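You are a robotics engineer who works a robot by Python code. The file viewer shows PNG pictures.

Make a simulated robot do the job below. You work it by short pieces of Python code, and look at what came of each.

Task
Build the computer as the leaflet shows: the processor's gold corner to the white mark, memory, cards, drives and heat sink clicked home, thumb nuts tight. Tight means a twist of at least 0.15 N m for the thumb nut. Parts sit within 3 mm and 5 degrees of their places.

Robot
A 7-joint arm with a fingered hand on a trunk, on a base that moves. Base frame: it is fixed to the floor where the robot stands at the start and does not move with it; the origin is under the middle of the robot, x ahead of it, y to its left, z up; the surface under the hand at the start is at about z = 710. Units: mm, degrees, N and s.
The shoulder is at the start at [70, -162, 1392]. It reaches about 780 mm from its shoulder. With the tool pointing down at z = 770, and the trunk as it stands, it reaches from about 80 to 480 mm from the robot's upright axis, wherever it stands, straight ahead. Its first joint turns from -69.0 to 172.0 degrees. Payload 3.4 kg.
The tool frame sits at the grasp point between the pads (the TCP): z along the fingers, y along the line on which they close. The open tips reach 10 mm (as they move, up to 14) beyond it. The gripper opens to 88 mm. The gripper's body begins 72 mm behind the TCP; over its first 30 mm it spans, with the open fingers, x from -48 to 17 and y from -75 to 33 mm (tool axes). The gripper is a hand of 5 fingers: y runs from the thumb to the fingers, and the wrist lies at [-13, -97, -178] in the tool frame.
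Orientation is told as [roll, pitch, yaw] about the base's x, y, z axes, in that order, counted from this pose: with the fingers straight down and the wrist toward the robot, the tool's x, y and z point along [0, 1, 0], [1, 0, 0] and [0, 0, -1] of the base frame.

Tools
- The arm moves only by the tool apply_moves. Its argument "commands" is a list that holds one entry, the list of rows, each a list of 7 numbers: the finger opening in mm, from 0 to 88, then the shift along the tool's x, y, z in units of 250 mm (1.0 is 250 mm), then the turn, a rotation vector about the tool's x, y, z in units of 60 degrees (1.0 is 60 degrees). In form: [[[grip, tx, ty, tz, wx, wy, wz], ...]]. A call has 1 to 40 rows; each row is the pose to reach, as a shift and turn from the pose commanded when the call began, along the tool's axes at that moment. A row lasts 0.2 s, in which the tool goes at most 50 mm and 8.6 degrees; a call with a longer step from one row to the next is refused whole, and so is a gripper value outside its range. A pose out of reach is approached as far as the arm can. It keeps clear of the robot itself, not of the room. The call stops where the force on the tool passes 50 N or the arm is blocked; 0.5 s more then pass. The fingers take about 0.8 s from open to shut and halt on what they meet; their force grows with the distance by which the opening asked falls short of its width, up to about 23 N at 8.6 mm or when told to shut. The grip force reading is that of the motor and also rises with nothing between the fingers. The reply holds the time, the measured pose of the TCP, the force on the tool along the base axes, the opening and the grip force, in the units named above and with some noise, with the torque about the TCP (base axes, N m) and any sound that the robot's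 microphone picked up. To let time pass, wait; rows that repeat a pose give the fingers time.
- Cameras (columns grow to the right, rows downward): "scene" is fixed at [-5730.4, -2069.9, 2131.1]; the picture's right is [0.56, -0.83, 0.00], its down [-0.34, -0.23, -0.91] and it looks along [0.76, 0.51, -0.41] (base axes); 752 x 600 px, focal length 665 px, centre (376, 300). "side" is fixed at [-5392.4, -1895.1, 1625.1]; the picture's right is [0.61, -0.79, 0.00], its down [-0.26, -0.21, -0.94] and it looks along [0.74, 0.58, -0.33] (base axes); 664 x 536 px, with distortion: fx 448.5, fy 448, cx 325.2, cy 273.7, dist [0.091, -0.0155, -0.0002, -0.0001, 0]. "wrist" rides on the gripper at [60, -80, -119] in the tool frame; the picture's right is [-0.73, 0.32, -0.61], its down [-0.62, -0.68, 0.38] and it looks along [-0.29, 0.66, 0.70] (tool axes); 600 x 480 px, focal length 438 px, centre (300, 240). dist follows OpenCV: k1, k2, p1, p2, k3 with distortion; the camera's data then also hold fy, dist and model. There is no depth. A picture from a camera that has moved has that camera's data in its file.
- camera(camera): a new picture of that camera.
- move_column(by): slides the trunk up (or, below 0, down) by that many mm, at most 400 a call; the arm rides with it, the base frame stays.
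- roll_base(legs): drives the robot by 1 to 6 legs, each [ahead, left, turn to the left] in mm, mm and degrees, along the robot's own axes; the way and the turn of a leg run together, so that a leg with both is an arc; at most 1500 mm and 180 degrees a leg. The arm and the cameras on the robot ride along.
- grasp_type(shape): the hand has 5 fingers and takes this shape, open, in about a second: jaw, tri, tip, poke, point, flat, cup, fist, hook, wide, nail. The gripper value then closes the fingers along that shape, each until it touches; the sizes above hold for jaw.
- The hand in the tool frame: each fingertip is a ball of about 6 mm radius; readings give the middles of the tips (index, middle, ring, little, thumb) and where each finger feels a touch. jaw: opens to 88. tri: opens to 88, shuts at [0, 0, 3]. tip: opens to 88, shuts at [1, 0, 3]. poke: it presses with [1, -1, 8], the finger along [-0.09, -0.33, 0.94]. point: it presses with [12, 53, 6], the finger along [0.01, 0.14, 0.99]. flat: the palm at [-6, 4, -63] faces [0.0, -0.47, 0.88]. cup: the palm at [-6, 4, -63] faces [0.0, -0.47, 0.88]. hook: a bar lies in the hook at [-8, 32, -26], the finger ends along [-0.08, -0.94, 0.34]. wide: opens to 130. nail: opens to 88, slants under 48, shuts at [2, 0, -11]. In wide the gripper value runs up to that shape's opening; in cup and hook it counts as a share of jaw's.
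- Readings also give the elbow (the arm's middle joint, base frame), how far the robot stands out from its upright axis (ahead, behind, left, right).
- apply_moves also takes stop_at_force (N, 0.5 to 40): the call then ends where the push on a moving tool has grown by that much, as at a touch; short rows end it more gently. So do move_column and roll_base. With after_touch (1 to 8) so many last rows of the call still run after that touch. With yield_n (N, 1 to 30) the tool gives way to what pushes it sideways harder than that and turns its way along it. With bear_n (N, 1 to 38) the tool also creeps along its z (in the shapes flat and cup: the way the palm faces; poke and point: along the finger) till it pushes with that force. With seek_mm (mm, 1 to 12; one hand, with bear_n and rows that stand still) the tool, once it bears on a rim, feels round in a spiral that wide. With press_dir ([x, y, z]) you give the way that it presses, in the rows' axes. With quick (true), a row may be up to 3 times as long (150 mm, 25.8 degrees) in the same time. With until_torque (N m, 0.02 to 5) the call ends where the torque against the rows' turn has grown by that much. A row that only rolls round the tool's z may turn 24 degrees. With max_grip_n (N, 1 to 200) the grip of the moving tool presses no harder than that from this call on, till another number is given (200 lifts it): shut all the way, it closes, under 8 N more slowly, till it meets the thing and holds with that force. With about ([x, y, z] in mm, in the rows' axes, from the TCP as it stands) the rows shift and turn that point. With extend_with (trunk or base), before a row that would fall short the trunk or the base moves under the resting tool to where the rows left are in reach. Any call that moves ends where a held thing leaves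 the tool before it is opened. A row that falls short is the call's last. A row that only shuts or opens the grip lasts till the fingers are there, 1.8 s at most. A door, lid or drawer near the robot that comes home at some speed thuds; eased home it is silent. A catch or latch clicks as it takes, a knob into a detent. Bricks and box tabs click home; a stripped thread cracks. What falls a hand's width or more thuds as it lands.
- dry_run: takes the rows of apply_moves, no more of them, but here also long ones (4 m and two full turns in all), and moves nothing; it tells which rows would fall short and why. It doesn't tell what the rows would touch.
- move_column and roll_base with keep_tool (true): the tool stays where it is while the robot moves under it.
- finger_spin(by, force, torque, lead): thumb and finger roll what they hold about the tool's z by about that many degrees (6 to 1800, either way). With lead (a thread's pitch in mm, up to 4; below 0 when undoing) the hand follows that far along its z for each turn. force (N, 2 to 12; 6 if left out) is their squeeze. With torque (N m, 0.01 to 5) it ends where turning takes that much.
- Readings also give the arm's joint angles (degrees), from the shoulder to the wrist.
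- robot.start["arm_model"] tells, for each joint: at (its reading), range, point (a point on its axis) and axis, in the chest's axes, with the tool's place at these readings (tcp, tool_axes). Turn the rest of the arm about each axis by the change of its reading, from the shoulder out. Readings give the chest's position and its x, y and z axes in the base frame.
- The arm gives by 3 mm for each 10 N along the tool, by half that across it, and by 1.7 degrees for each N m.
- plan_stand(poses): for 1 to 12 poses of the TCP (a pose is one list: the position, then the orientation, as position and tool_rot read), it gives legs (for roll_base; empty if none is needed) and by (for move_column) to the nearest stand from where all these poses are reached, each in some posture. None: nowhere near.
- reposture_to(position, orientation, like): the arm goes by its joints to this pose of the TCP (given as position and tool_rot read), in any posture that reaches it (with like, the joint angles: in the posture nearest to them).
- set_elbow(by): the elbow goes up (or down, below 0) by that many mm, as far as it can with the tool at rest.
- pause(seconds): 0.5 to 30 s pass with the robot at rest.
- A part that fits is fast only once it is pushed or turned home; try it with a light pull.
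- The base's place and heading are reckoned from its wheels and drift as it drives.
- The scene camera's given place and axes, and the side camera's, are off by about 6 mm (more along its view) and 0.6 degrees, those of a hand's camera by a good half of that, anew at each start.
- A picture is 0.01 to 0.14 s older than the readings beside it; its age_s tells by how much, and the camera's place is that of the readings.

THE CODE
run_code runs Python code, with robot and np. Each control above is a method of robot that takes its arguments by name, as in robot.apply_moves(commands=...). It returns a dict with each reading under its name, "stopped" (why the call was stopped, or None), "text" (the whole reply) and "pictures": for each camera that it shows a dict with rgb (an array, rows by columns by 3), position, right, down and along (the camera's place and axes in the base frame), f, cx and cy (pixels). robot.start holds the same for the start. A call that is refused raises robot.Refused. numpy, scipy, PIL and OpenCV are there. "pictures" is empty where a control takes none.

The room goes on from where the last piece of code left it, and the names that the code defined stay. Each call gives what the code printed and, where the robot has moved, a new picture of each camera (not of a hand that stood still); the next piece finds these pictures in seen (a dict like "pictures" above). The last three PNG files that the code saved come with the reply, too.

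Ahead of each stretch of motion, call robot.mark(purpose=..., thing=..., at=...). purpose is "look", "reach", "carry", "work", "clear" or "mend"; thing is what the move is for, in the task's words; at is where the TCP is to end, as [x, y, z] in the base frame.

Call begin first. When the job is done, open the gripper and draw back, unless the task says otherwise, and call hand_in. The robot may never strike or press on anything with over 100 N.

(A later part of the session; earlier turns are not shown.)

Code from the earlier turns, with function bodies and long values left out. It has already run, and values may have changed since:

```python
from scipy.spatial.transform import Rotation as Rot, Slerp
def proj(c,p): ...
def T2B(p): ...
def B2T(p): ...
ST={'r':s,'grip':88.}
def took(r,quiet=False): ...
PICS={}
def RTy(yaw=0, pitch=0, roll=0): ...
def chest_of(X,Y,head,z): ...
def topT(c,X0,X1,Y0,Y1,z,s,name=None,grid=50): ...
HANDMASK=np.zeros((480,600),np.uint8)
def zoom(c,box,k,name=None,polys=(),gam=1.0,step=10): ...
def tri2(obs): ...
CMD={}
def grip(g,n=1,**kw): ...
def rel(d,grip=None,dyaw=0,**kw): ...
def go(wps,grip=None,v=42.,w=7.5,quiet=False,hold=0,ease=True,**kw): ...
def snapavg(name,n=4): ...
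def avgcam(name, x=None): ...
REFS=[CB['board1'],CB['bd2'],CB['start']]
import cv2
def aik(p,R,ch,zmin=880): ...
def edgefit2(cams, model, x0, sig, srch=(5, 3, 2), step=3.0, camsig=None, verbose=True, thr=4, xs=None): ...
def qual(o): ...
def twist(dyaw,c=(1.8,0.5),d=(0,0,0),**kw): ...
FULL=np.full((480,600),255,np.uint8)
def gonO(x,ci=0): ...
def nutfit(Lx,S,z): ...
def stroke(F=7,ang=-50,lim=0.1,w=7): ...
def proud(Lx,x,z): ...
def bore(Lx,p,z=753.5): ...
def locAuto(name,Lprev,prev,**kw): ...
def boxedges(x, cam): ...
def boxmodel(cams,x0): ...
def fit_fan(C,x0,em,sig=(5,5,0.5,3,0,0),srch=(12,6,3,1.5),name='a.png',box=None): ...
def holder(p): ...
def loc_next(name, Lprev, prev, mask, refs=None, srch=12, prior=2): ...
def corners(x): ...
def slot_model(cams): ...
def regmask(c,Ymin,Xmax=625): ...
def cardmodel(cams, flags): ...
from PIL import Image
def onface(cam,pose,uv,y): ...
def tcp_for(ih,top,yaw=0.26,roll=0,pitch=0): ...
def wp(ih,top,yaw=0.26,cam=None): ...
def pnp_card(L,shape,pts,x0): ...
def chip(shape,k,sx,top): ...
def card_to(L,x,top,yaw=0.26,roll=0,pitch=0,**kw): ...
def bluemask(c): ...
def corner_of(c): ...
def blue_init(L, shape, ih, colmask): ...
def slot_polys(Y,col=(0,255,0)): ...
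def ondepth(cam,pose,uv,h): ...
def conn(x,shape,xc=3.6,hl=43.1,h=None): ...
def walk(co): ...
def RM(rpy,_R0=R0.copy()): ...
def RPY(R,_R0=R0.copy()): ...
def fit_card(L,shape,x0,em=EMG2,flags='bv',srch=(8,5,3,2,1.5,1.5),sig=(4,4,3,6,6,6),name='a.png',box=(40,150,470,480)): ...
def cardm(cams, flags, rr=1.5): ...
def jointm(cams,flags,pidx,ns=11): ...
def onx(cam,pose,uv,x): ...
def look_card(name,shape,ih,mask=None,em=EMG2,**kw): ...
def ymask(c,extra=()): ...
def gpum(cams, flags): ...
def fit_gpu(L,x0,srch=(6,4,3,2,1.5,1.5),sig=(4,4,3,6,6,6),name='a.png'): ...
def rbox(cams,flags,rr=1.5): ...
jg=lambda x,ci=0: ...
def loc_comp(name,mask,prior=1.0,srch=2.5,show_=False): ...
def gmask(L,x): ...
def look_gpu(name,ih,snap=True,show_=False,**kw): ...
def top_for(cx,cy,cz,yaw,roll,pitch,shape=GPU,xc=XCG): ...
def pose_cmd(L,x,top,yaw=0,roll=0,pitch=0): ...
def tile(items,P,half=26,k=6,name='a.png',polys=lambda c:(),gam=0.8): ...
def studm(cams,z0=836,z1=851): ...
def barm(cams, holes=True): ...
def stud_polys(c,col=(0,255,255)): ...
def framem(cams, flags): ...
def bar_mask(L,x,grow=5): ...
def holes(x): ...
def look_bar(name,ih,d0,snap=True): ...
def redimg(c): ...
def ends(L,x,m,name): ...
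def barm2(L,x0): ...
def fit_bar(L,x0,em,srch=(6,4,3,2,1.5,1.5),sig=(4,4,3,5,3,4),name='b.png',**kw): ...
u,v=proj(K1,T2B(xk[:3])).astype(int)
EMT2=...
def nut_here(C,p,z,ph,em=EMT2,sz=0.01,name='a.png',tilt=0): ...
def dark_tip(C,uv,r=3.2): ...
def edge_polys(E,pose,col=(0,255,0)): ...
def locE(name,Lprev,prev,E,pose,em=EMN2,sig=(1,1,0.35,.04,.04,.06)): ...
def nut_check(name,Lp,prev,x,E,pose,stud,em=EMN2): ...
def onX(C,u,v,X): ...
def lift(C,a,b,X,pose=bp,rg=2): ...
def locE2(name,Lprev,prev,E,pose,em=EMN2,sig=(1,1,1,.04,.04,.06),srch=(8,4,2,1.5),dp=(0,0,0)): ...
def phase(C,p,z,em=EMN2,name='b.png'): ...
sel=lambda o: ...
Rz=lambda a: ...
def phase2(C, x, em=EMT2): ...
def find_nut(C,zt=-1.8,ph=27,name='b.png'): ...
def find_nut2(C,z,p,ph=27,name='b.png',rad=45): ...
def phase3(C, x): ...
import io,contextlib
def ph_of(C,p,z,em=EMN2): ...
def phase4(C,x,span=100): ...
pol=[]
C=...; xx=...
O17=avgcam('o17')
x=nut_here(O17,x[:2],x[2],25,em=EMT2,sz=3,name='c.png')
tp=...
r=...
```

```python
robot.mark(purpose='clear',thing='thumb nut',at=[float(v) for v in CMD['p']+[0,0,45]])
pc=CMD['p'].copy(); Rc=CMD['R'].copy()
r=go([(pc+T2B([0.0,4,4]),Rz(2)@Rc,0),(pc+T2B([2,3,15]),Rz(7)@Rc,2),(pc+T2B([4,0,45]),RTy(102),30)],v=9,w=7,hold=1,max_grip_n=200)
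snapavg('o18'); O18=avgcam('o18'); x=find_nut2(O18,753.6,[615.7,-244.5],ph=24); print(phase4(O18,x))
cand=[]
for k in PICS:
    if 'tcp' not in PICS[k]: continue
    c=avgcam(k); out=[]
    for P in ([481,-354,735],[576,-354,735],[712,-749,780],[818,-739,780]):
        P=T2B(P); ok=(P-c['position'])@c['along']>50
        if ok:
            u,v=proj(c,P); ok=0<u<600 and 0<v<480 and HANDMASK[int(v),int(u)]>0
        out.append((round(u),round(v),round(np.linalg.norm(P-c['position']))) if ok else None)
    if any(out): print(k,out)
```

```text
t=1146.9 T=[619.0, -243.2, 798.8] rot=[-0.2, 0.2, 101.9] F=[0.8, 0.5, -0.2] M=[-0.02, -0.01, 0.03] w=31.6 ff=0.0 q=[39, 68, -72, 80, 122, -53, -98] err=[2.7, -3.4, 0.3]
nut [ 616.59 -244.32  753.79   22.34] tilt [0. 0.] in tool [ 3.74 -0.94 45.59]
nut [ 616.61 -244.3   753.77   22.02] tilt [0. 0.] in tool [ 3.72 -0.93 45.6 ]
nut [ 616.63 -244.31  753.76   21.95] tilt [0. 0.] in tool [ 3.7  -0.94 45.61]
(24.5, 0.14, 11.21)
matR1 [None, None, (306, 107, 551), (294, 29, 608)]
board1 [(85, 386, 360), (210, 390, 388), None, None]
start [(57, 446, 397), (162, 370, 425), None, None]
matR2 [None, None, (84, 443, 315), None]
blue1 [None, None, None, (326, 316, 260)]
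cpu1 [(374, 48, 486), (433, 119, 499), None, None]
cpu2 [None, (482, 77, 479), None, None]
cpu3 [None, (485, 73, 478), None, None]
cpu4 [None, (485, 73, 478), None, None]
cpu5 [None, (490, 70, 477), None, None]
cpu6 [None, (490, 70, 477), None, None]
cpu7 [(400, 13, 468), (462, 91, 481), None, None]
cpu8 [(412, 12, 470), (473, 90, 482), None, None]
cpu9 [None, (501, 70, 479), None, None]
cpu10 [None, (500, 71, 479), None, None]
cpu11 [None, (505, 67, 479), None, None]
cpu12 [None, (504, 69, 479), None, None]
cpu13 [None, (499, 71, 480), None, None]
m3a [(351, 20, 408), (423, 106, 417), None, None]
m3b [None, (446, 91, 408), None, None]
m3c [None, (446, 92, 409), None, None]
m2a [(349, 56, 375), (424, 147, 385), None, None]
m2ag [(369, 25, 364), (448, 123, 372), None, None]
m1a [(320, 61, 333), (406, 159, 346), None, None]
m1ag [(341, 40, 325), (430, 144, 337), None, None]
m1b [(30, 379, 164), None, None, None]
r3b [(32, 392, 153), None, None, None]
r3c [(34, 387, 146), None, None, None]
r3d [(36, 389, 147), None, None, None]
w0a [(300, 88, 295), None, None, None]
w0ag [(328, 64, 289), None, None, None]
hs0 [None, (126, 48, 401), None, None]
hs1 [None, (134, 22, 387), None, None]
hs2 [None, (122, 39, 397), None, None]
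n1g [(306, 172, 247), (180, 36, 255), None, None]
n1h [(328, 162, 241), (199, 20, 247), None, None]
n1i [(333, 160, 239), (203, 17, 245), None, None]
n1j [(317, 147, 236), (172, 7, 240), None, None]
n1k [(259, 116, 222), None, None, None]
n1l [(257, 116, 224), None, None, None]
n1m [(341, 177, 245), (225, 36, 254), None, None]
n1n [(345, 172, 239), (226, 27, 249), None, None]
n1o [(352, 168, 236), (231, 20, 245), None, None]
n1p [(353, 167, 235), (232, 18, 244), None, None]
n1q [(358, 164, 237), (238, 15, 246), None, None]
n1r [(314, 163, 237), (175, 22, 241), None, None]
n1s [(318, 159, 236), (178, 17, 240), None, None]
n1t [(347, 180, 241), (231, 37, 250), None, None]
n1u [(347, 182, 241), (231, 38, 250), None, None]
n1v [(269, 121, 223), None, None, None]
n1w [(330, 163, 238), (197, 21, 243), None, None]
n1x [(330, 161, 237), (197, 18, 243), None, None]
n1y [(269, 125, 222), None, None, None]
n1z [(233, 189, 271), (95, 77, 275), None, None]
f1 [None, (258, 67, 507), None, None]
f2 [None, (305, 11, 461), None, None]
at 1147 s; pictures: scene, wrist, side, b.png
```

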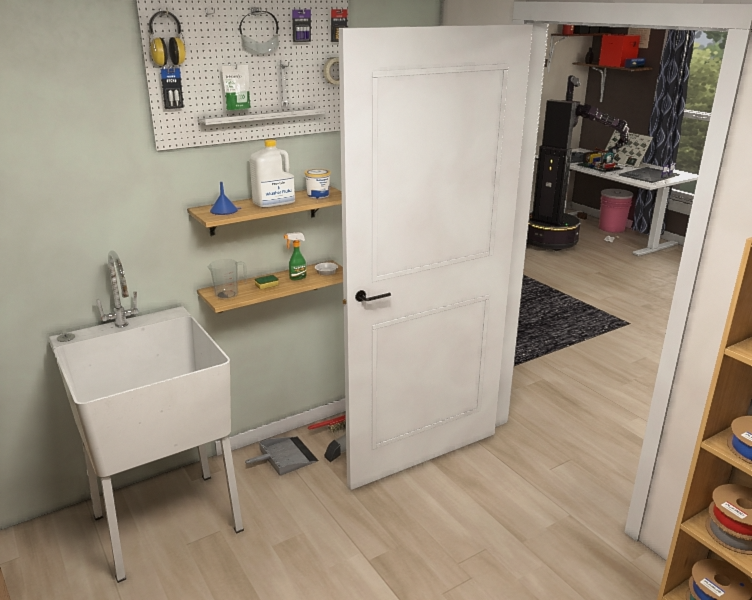

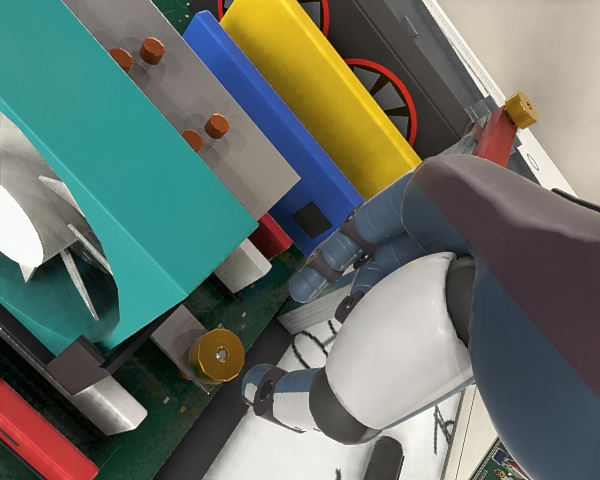

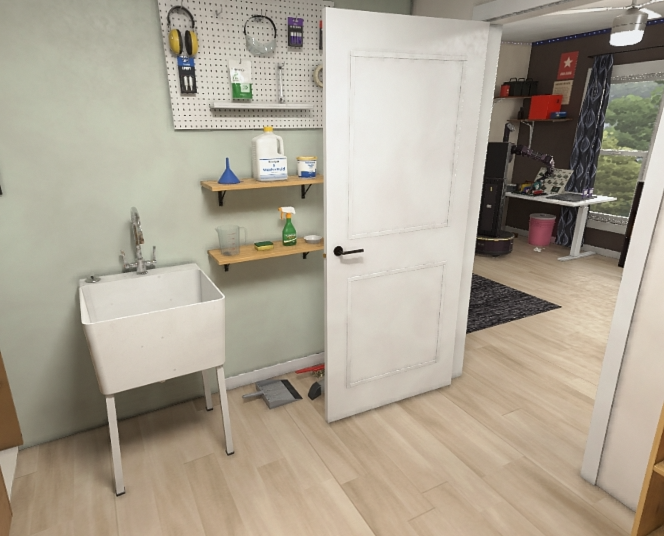

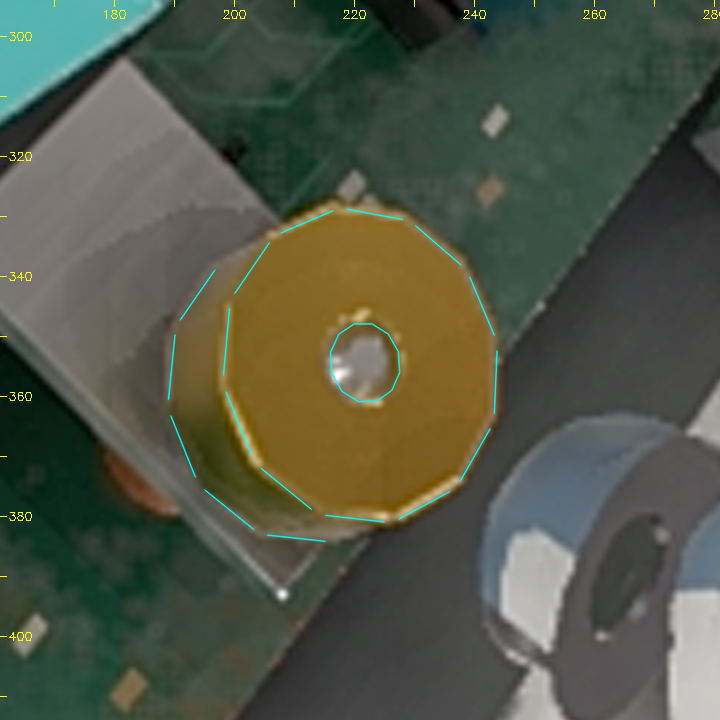

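```python
Image.fromarray(np.vstack([np.hstack([zoom(PICS[k],(0,0,600,480),1,gam=0.55,step=50) for k in ks]) for ks in (['n1z','n1t','board1'],['matR1','blue1','m1b'])])).save('a.png')
Image.fromarray(np.hstack([zoom(PICS['m17'],(10,0,190,150),5,gam=0.9),zoom(PICS['m17'],(230,40,380,190),5,gam=0.9)])).save('b.png')
Image.fromarray(np.hstack([zoom(PICS['k7'],(250,150,400,260),6,gam=0.9),zoom(PICS['m14'],(185,20,325,130),6,gam=0.9)])).save('c.png')
```

```text
at 1147 s; pictures: a.png, b.png, c.png
```

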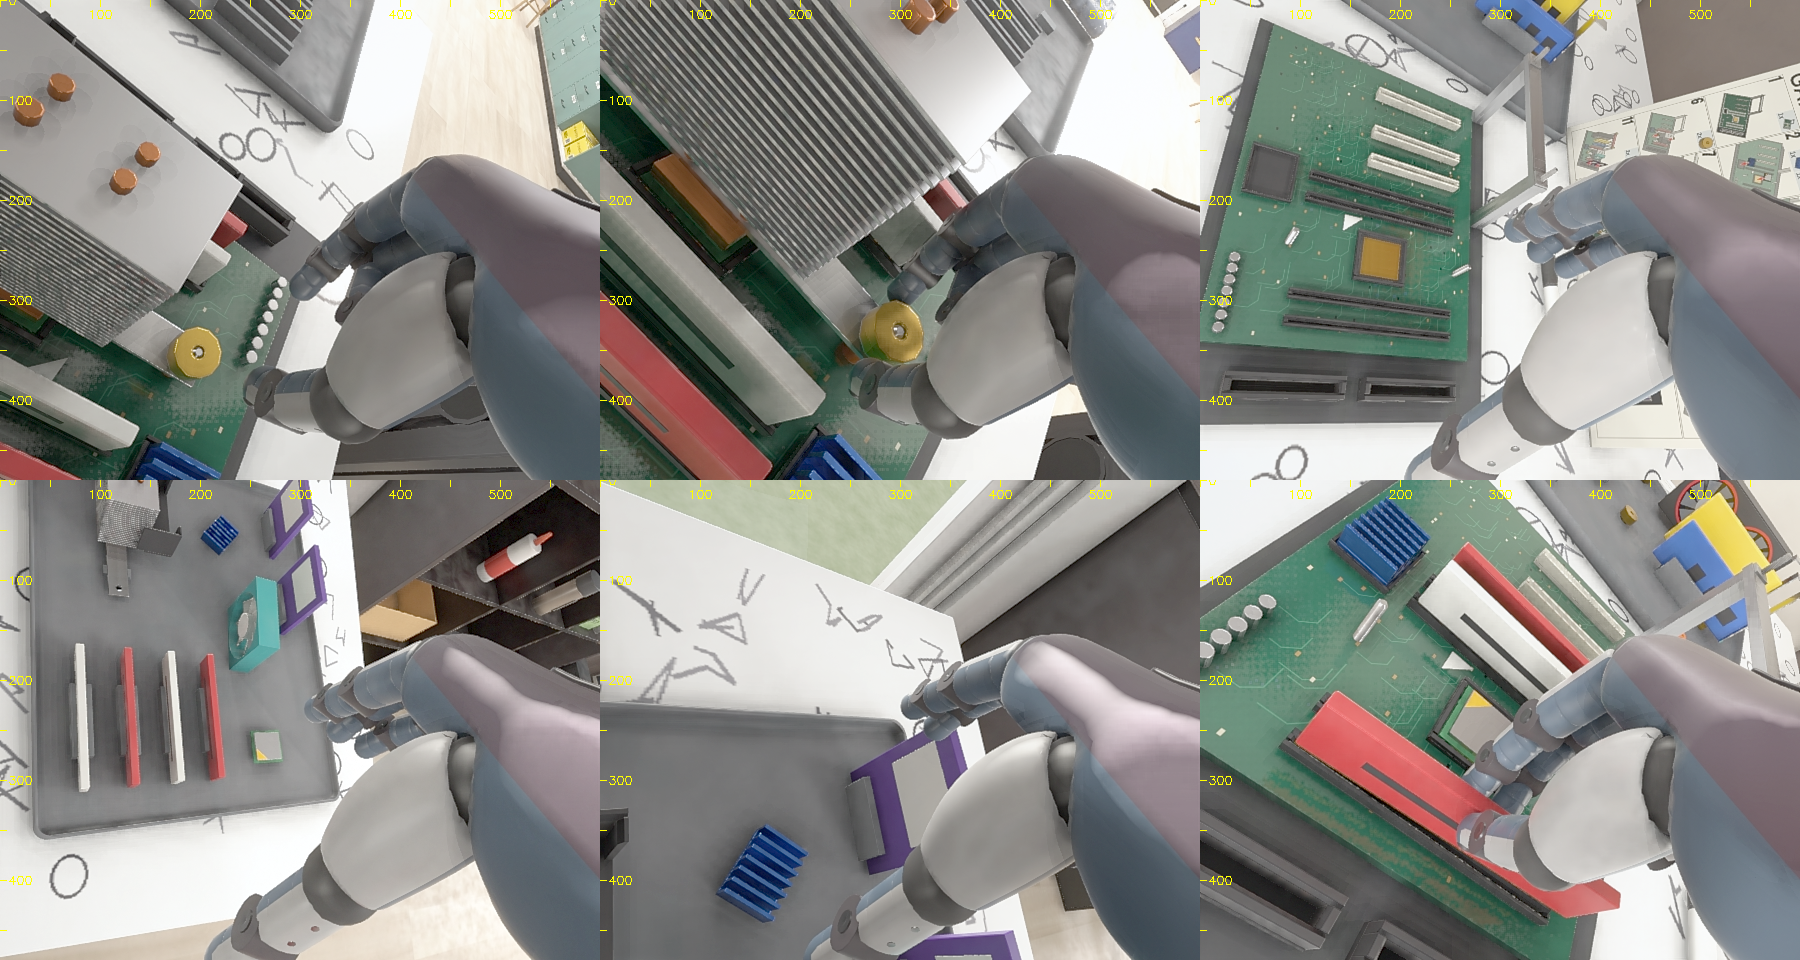

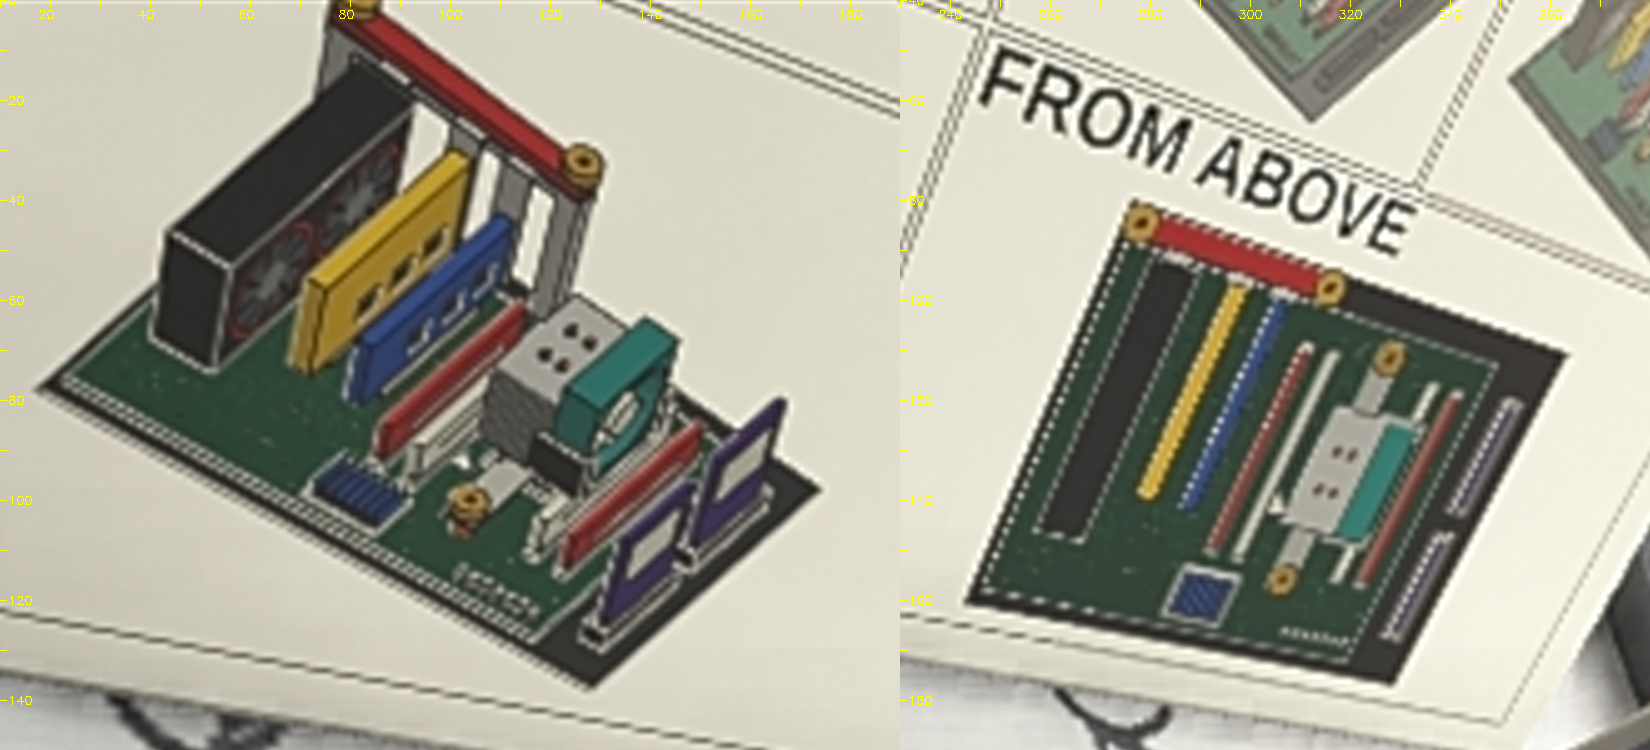

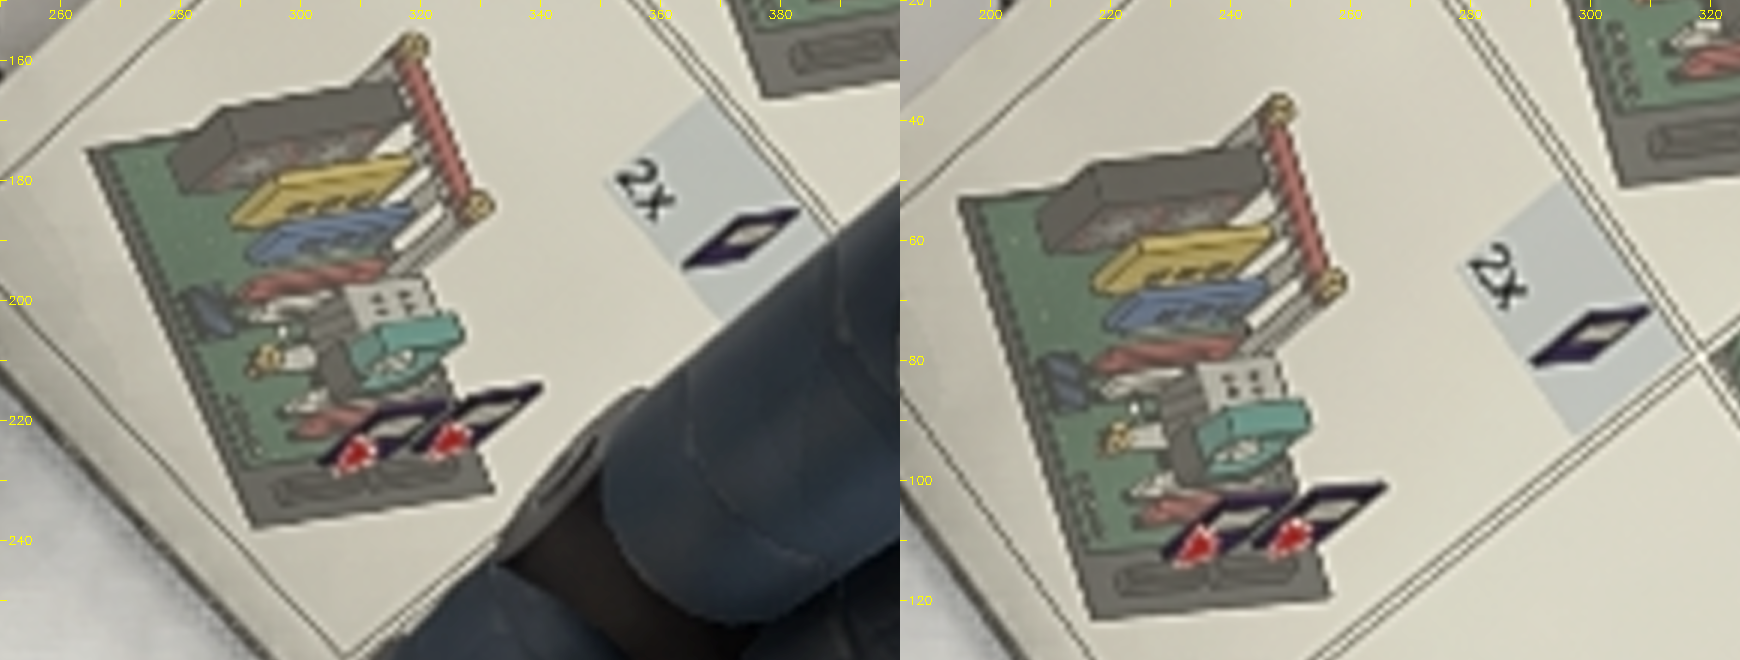

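```python
def famR(pT,R,ch):
    o=aik(T2B(pT),R,ch)
    if len(o): o=o[o[:,5]<0]
    if not len(o): return -1,None
    q=qual(o); return q.max(),o[q.argmax()].round().astype(int).tolist()
def search3(poses,Xs,Ys,Hs,Zs,n=4):
    out=[]
    for X in Xs:
        for Y in Ys:
            for H in Hs:
                for Z in Zs:
                    ch=chest_of(X,Y,H,Z); s=99; qs=[]
                    for p,R in poses:
                        v,q=famR(p,R,ch); s=min(s,v); qs.append(q)
                        if s<0: break
                    if s>=0: out.append((round(s),(X,Y,H,Z),qs))
    out.sort(key=lambda a:-a[0])
    for a in out[:n]: print('  ',a)
    return out
for ro in (0,-10,-20,-30):
    print('roll',ro); R_=RTy(95.5,0,ro)
    _=search3([([818,-739,797],R_),([818,-739,850],R_)],[163],[-555,-520],[10,20,30,40,50,60],[1080,1130,1180,1229],n=3)
print('d1'); _=search3([([712,-749,797],RTy(95.5)),([712,-749,850],RTy(95.5))],[163],[-555,-520],[0,10,20,30,40,50,60],[1080,1130,1180,1229],n=3)
print(ST['r']['text'].split('joint angles')[1])
```

```text
roll 0
roll -10
   (14, (163, -555, 30, 1130), [[67, 65, -93, 39, 144, -67, -113, 14, 1068], [82, 70, -105, 48, 145, -67, -108, 14, 1105]])
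   (12, (163, -555, 20, 1080), [[85, 52, -113, 39, 150, -68, -110, 13, 1050], [96, 55, -121, 45, 152, -69, -106, 12, 1087]])
   (12, (163, -555, 30, 1080), [[81, 70, -105, 48, 145, -67, -108, 14, 1053], [100, 71, -121, 53, 146, -69, -104, 12, 1087]])
roll -20
   (24, (163, -555, 20, 1130), [[66, 58, -85, 49, 135, -56, -113, 25, 1056], [76, 62, -92, 56, 134, -57, -106, 24, 1090]])
   (22, (163, -555, 20, 1080), [[76, 62, -92, 56, 134, -57, -107, 24, 1038], [89, 65, -102, 60, 136, -59, -102, 22, 1072]])
   (21, (163, -555, 10, 1080), [[82, 45, -102, 46, 141, -58, -111, 23, 1040], [91, 47, -108, 51, 143, -60, -106, 21, 1075]])
roll -30
   (32, (163, -555, 10, 1080), [[74, 52, -89, 59, 131, -48, -110, 33, 1025], [84, 55, -96, 64, 132, -49, -105, 32, 1058]])
   (30, (163, -555, 20, 1130), [[52, 63, -67, 61, 126, -47, -114, 34, 1039], [54, 67, -61, 68, 119, -51, -105, 30, 1057]])
   (27, (163, -555, 10, 1130), [[67, 48, -84, 52, 132, -47, -118, 32, 1044], [75, 53, -89, 60, 131, -48, -110, 33, 1076]])
d1
   (22, (163, -555, 20, 1229), [[57, 57, -95, 50, 142, -59, -110, 22, 1125], [69, 64, -103, 62, 142, -58, -103, 22, 1166]])
   (21, (163, -555, 20, 1180), [[68, 64, -103, 61, 142, -58, -103, 22, 1114], [84, 68, -115, 70, 143, -58, -99, 21, 1153]])
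   (20, (163, -555, 10, 1180), [[71, 48, -104, 53, 140, -61, -102, 20, 1102], [82, 53, -111, 63, 141, -61, -97, 20, 1141]])
: [38.9, 68.5, -72.5, 79.6, 122.0, -52.9, -97.7]
elbow: [242.4, -565.4, 1126.7]
joints allow a turn about the tool's z of: [40.0, -120.0]
trunk travel left (down, up): [-714.0, 226.0]
robot x, y, heading: [118.3, -116.1, -4.4]
stands out: [434.0, 261.0, 261.0, 508.0]
chest position: [117.2, -117.9, 1227.3]
chest axes: [[0.9969, -0.0782, -0.0003], [0.0782, 0.9969, 0.0024], [0.0001, -0.0024, 1.0]]
at 1147 s; pictures: none, as the robot has not moved
```

```python
for st in [(163,-555,20,1130),(163,-555,20,1180),(163,-555,10,1130),(163,-520,20,1130),(163,-555,30,1130),(163,-555,30,1180)]:
    ch=chest_of(*st); print(st)
    for ro in (0,-10,-20,-30):
        print('  roll',ro,[ (nm,round(float(min(famR([*p,z],RTy(y,0,ro),ch)[0] for z in (797,850))))) for nm,p,y in (('d1',(712,-749),95.5),('d2',(818,-739),95.5),('far',(576.5,-354),90),('near',(481.5,-354),90))])
ch=chest_of(163,-555,20,1130)
for ro in (0,-20):
  for p in ((576.5,-354),(481.5,-354)): print(ro,p,famR([*p,797],RTy(90,0,ro),ch),famR([*p,850],RTy(90,0,ro),ch))
```

```text
(163, -555, 20, 1130)
  roll 0 [('d1', 19), ('d2', -1), ('far', 40), ('near', 22)]
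  roll -10 [('d1', 17), ('d2', 1), ('far', 33), ('near', 18)]
  roll -20 [('d1', 20), ('d2', 24), ('far', 28), ('near', 14)]
  roll -30 [('d1', 25), ('d2', 30), ('far', 24), ('near', 11)]
(163, -555, 20, 1180)
  roll 0 [('d1', 21), ('d2', -1), ('far', 43), ('near', 27)]
  roll -10 [('d1', 22), ('d2', -1), ('far', 38), ('near', 22)]
  roll -20 [('d1', 25), ('d2', 11), ('far', 33), ('near', 19)]
  roll -30 [('d1', 32), ('d2', 26), ('far', 27), ('near', 11)]
(163, -555, 10, 1130)
  roll 0 [('d1', 18), ('d2', -1), ('far', 38), ('near', 29)]
  roll -10 [('d1', 27), ('d2', -1), ('far', 38), ('near', 25)]
  roll -20 [('d1', 29), ('d2', 11), ('far', 36), ('near', 21)]
  roll -30 [('d1', 30), ('d2', 27), ('far', 30), ('near', 17)]
(163, -520, 20, 1130)
  roll 0 [('d1', 15), ('d2', -1), ('far', 34), ('near', 16)]
  roll -10 [('d1', 15), ('d2', -1), ('far', 28), ('near', 12)]
  roll -20 [('d1', 18), ('d2', 16), ('far', 23), ('near', 8)]
  roll -30 [('d1', 23), ('d2', 27), ('far', 19), ('near', 6)]
(163, -555, 30, 1130)
  roll 0 [('d1', 8), ('d2', -1), ('far', 32), ('near', 15)]
  roll -10 [('d1', 15), ('d2', 14), ('far', 26), ('near', 11)]
  roll -20 [('d1', 23), ('d2', 19), ('far', 21), ('near', 8)]
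  roll -30 [('d1', 26), ('d2', 24), ('far', 17), ('near', 6)]
(163, -555, 30, 1180)
  roll 0 [('d1', 13), ('d2', -1), ('far', 36), ('near', 20)]
  roll -10 [('d1', 20), ('d2', -10), ('far', 30), ('near', 16)]
  roll -20 [('d1', 25), ('d2', 20), ('far', 26), ('near', 13)]
  roll -30 [('d1', 30), ('d2', 27), ('far', 23), ('near', 6)]
0 (576.5, -354) (np.float64(42.8407980881978), [75, 28, -101, 99, 68, -38, 8, 43, 1050]) (np.float64(39.730642291026584), [84, 29, -102, 104, 74, -40, 11, 40, 1094])
0 (481.5, -354) (np.float64(27.17566730572719), [69, 26, -99, 117, 46, -49, 32, 27, 1021]) (np.float64(22.122022957765523), [78, 26, -100, 122, 52, -51, 36, 22, 1068])
-20 (576.5, -354) (np.float64(33.35344266199456), [77, 26, -108, 111, 31, -47, 33, 33, 1056]) (np.float64(28.195797733764152), [81, 28, -103, 116, 39, -52, 29, 28, 1081])
-20 (481.5, -354) (np.float64(19.731518003158953), [87, 12, -126, 124, 18, -59, 67, 20, 1100]) (np.float64(14.133175247278132), [106, 6, -132, 130, 22, -54, 82, 14, 1196])
at 1147 s; pictures: none, as the robot has not moved
```

```python
print([k for k in PICS if 'loc' in PICS[k]])
Image.fromarray(np.hstack([zoom(PICS['r3c'],(0,330,200,480),4,gam=0.4),zoom(PICS['m1b'],(0,330,200,480),4,gam=0.4)])).save('a.png')
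Image.fromarray(zoom(PICS['board1'],(10,350,280,420),6,gam=0.4)).save('b.png')
Image.fromarray(np.hstack([zoom(PICS['n1g'],(120,0,400,230),3,gam=0.4),zoom(PICS['n1z'],(20,0,310,230),3,gam=0.4)])).save('c.png')
```

```text
['bd4', 'bd5', 'bd6', 'cpu7', 'cpu14', 'cpu15', 'cpu16', 'cpu17', 'cpu18', 'm3d', 'm3e', 'm3f', 'm3g', 'm2b', 'm2c', 'm2d', 'm2e', 'm2f', 'm2g', 'm2h', 'm2i', 'm2j', 'm2k', 'm1b', 'r3b', 'r3c', 'r3d', 'w0b', 'w0c', 'w0d', 'w0e', 'w0f', 'ov1', 'ov2', 'sa3', 'sa4', 'sa5', 'sa6', 'sb3', 'sb4', 'sb5', 'sb6', 'hs6', 'hs7', 'hs8', 'hs9', 'hs10', 'hs11', 'n1g', 'n1h', 'n1i', 'n1j', 'n1m', 'n1n', 'n1o', 'n1p', 'n1q', 'n1r', 'n1s', 'n1t', 'n1u', 'n1v', 'n1w', 'n1x', 'n1y', 'n1z', 'n2f', 'n2g', 'n2h', 'n2i', 'n2j', 'n2k', 'n2l', 'n2m', 'n2o', 'n2q', 'n2r', 'n2s', 'n2t', 'n2u', 'n2v', 'n2w', 'n2x', 'n2y', 'n2A', 'tmp0', 'tmp1', 'tmp2', 'n2B', 'n2C', 'n2D', 'n2E', 'n2F', 'f0', 'f4', 'f5', 'f6', 'f7', 'c4', 'c5', 'c6', 'c7', 'c8', 'c9', 'c10', 'c11', 'c12', 'c13', 'c14', 'c15', 'y3', 'y4', 'y5', 'y6', 'y7', 'g4', 'g5', 'g6']
at 1147 s; pictures: a.png, b.png, c.png
```

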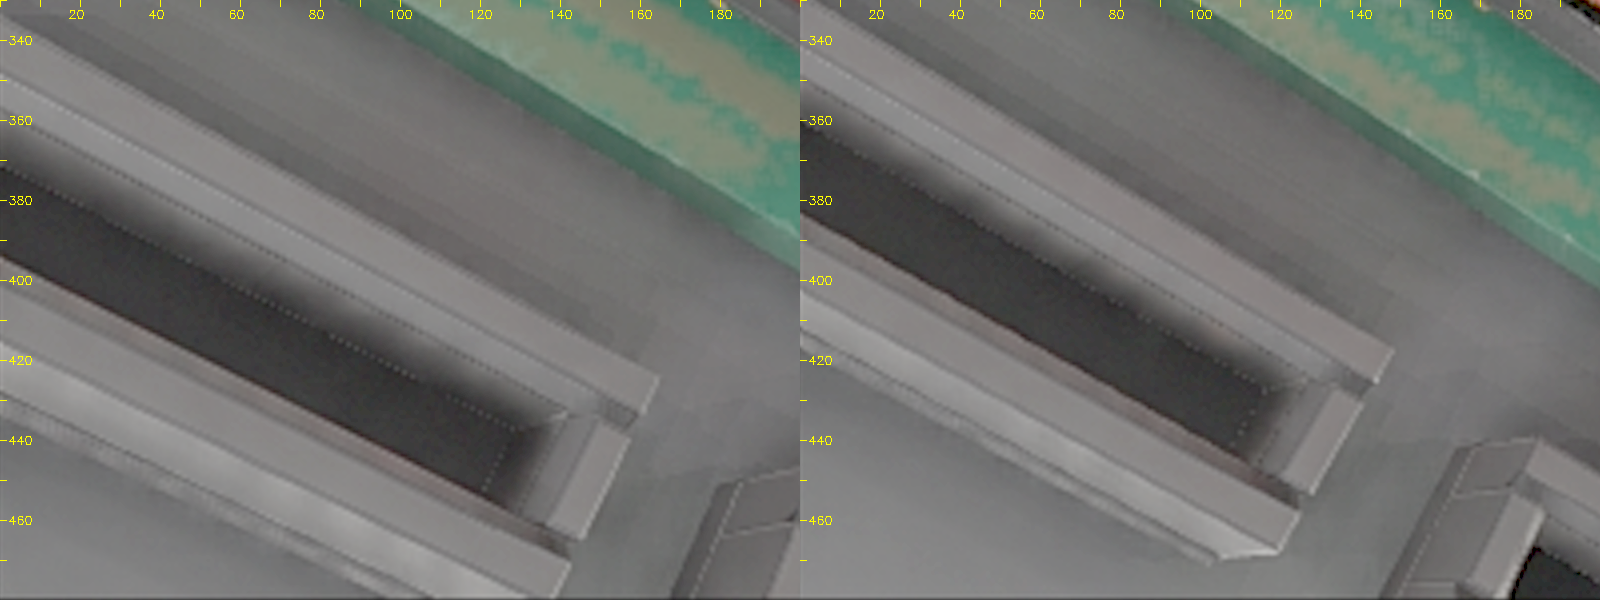

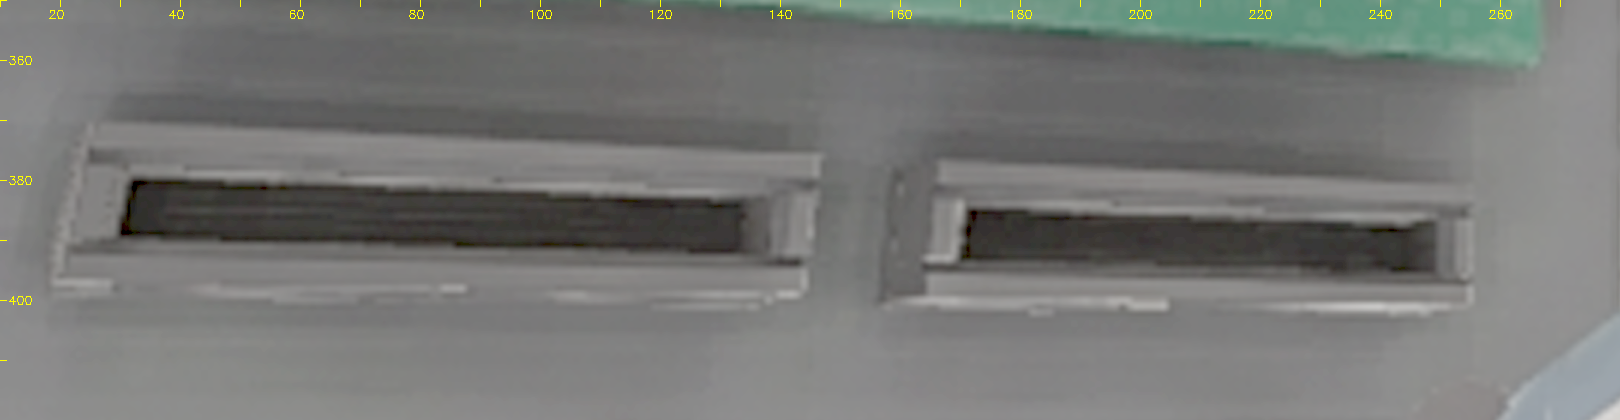

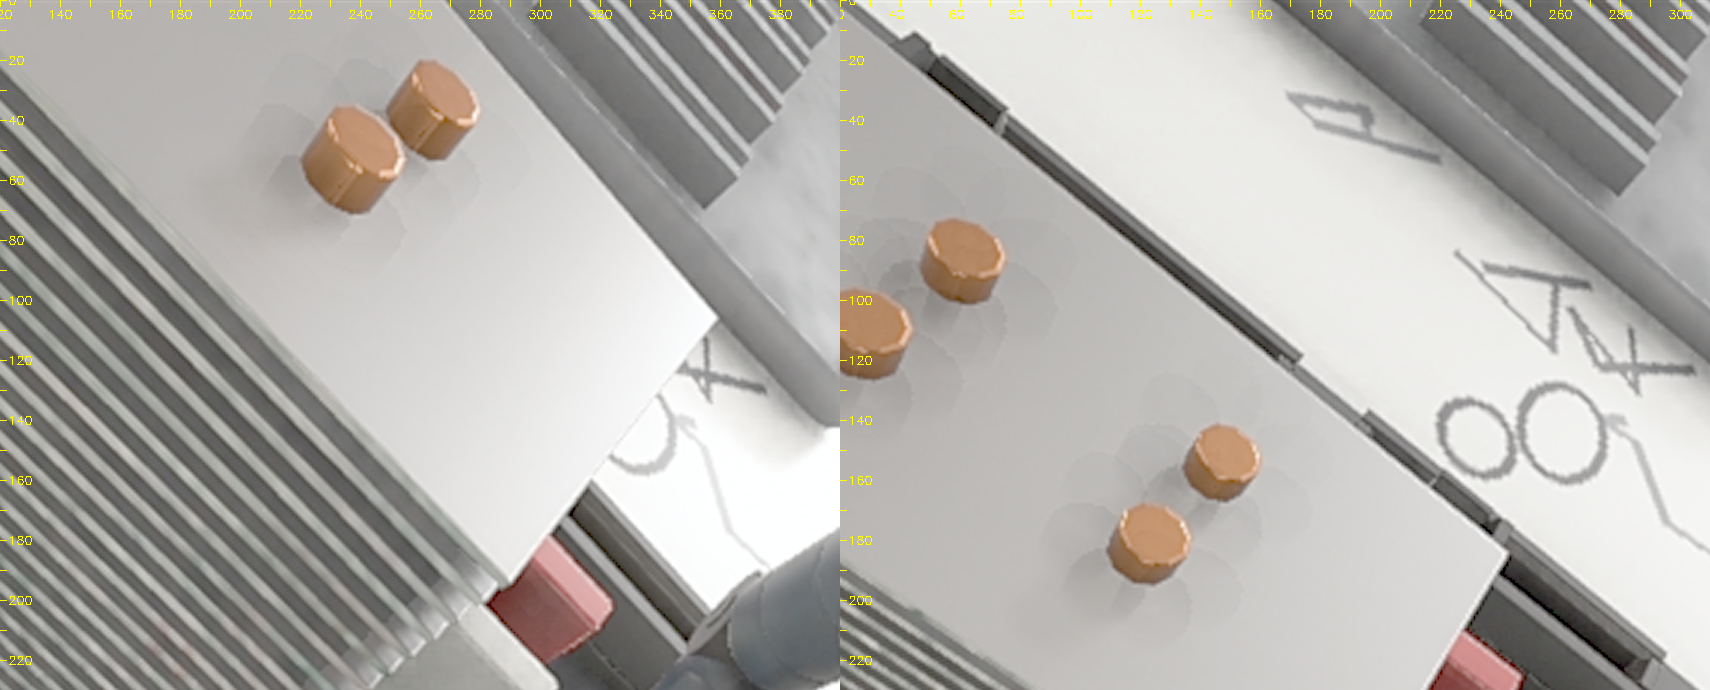

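```python
print(REFS[0]['position'],PICS['board1']['position'],len(REFS))
Lb=REFS[0] if np.linalg.norm(REFS[0]['position']-PICS['board1']['position'])<8 else avgcam('board1'); Lr=PICS['r3c']['loc']; Lm=PICS['m1b']['loc']; Lz=PICS['n1z']['loc']
for nm,obs in (('A +Y outer far',[(Lr,164.5,425),(Lm,148.2,417.5),(Lb,147,375.7)]),('A2 +Y inner far',[(Lr,160.3,433.3),(Lm,144.3,425.3),(Lb,146.6,379)]),('B2 -Y inner far',[(Lr,142.5,471),(Lm,124.5,457.7),(Lb,144.5,395)]),('B -Y outer far',[(Lm,119.7,467.3),(Lb,144,398.7)]),('far bay +Y outer near',[(Lm,184.5,439.3),(Lb,166.3,376.3)]),('end wall +Y outer',[(Lr,157.5,439),(Lm,140.7,430.3),(Lb,146.3,382)]),('end wall -Y outer',[(Lr,145.7,464.7),(Lm,128.3,453.3),(Lb,145,392.7)])):
    P,res=tri2(obs); print(nm,B2T(P).round(2),np.round(res,1).tolist())
```

```text
[ 228.97725454 -512.86510489 1088.36641974] [ 233.5 -514.6 1086.6] 5
A +Y outer far [ 519.77 -346.21  736.3 ] [[0.1, -0.3], [0.1, 0.4], [-0.1, -0.0]]
A2 +Y inner far [ 520.29 -348.47  734.72] [[0.2, -0.0], [-0.1, 0.1], [-0.1, -0.0]]
B2 -Y inner far [ 519.19 -360.24  738.03] [[0.0, -0.6], [0.2, 0.6], [-0.1, 0.0]]
B -Y outer far [ 519.76 -362.74  736.21] [[0.1, 0.0], [-0.0, 0.0]]
far bay +Y outer near [ 535.21 -345.88  735.65] [[-0.3, -0.2], [0.1, 0.0]]
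end wall +Y outer [ 519.56 -350.86  736.95] [[0.3, -0.0], [0.2, 0.3], [-0.2, -0.0]]
end wall -Y outer [ 519.41 -358.56  737.9 ] [[0.2, 0.1], [-0.1, 0.0], [-0.1, -0.0]]
at 1147 s; pictures: none, as the robot has not moved
```

```python
def baym(x,cam,which=(0,1),full=True):
    # x: X0,Y0,X1,Y1,yaw,ztop,a,b,c,w,l,h,l2
    X0,Y0,X1,Y1,yw,zt,a,b,c,w,l,h,l2=x[:13]; R=Rot.from_euler('z',yw,degrees=True).as_matrix(); out=[]
    for k in which:
        o=np.array([(X0,X1)[k],(Y0,Y1)[k],zt]); P=lambda u,v,z=0:T2B(o+R@[u,v,z])
        for s in (1,-1):
            out+=[(P(-a+1,s*b),P(a-1,s*b)),(P(-a+1,s*c),P(a-1,s*c))]
            if full: out+=[(P(-l+1,s*w,-h),P(l-1,s*w,-h))]
            for t in (1,-1): out+=[(P(s*a,t*(c+0.3)),P(s*a,t*(b-0.3)))]
            out+=[(P(s*a,-w+0.5),P(s*a,w-0.5))]
            if full: out+=[(P(s*l2,-w+0.5),P(s*l2,w-0.5)),(P(s*l,-w+0.5,-h),P(s*l,w-0.5,-h))]
    return out
cs=[dict(Lr,emask=FULL),dict(Lm,emask=FULL),dict(Lb,emask=FULL)]
xb0=[480,-354.6,574.9,-354.2,0.26,736.3,39.8,8.3,5.8,3.8,35.3,2,37.3]
XB=edgefit2(cs,lambda x,ci:baym(x,None),xb0,[1,1,1,1,0.3,0.8,1,0.5,0.5,0.5,1,0.7,1],srch=(3,2,1.5),step=1.5,thr=1.5)
XB=edgefit2(cs,lambda x,ci:baym(x,None),XB,[1,1,1,1,0.3,0.8,1,0.5,0.5,0.5,1,0.7,1],srch=(2,1.5,1.2),step=1.5,thr=1.5)
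pl=[([a,b],(0,255,255)) for a,b in baym(XB,None)]
Image.fromarray(np.hstack([zoom(Lr,(0,330,200,480),4,gam=0.4,polys=pl),zoom(Lm,(0,330,200,480),4,gam=0.4,polys=pl)])).save('a.png')
zoom(Lb,(10,350,280,420),6,'b.png',gam=0.4,polys=pl); zoom(Lz,(20,0,310,230),4,'c.png',gam=0.4,polys=pl);
```

```text
edgefit2 [479.71, -354.82, 575.4, -354.36, 0.22, 736.55, 40.16, 8.43, 5.51, 3.96, 35.4, 1.0, 37.14] n 2437 med 0.25 in 0.92
edgefit2 [479.76, -354.77, 575.5, -354.29, 0.23, 736.31, 40.16, 8.44, 5.52, 3.97, 35.4, 0.96, 37.15] n 2346 med 0.21 in 0.97
at 1147 s; pictures: a.png, b.png, c.png
```

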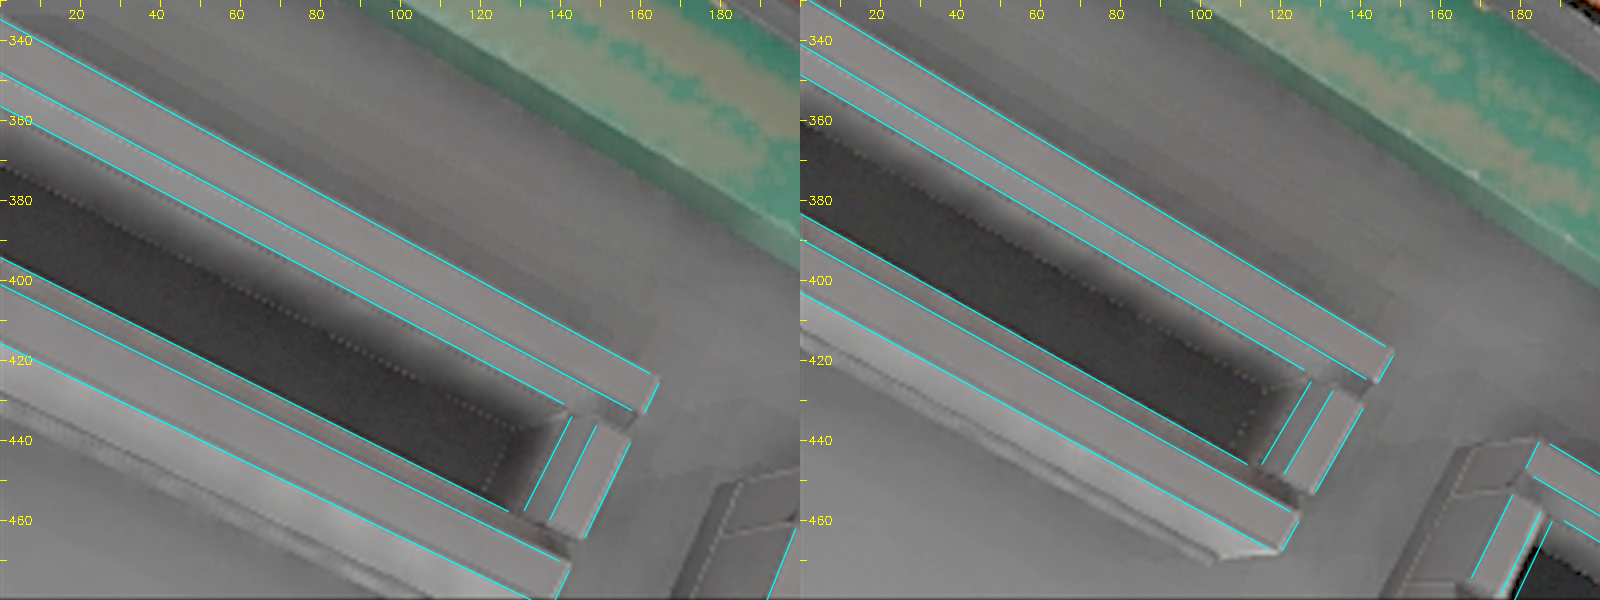

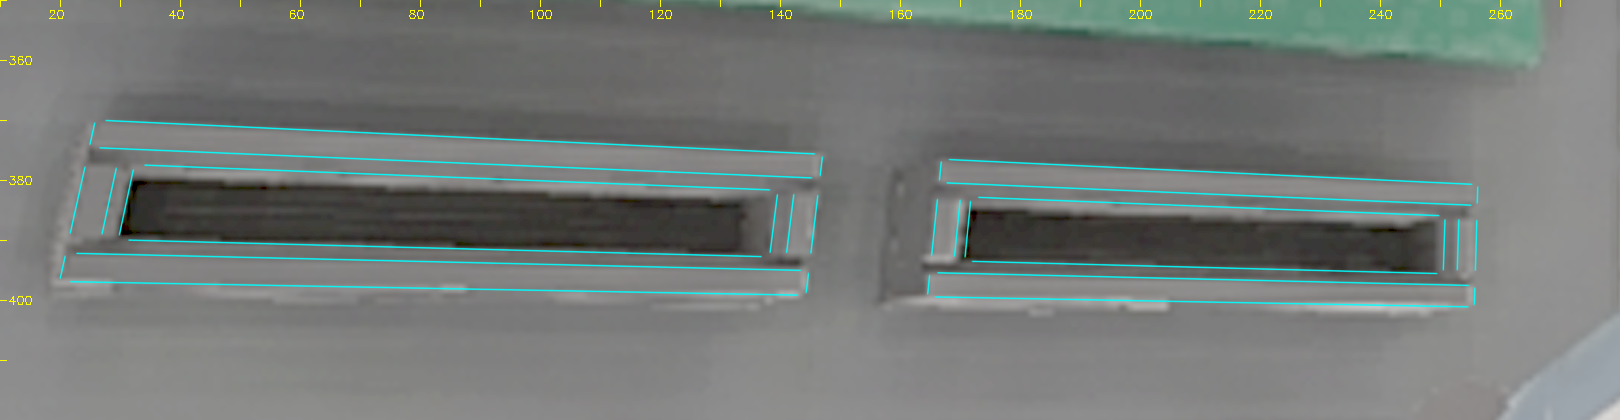

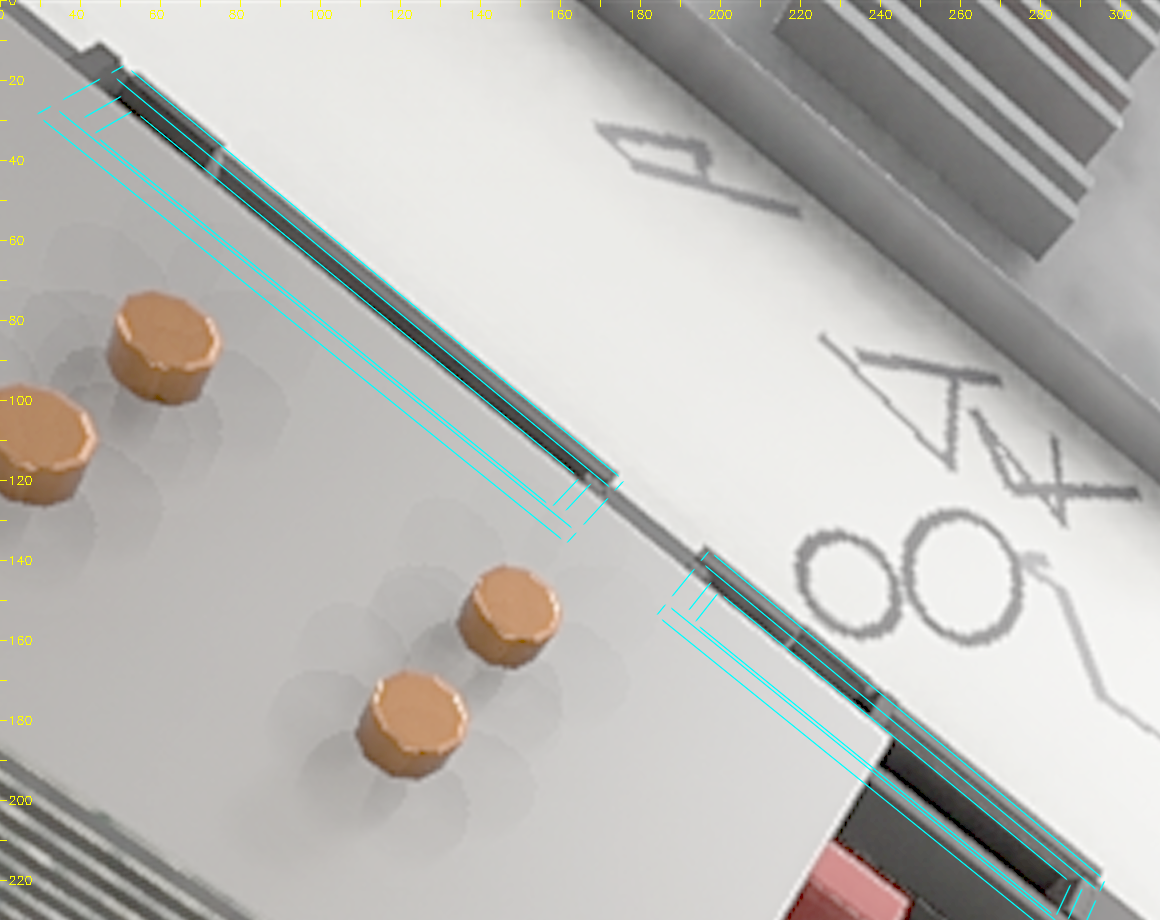

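```python
Image.fromarray(np.vstack([np.hstack([zoom(c,(0,0,600,480),1,gam=0.6,step=50) for c in ks]) for ks in ([PICS['matR1'],PICS['matR2'],PICS['blue1']],[PICS['start'],PICS['n1z'],PICS['f0']])])).save('a.png')
sc=robot.camera(camera='scene')['pictures']['scene']
Image.fromarray(cv2.resize(sc['rgb'][20:280,520:740],None,fx=4,fy=4,interpolation=cv2.INTER_CUBIC)).save('b.png')
for k in ('matR1','matR2','blue1','start'): print(k,B2T(avgcam(k)['position']).round())
```

```text
matR1 [ 428. -480. 1169.]
matR2 [ 651. -755. 1089.]
blue1 [ 764. -565.  966.]
start [ 409. -321. 1124.]
at 1147 s; pictures: a.png, b.png
```

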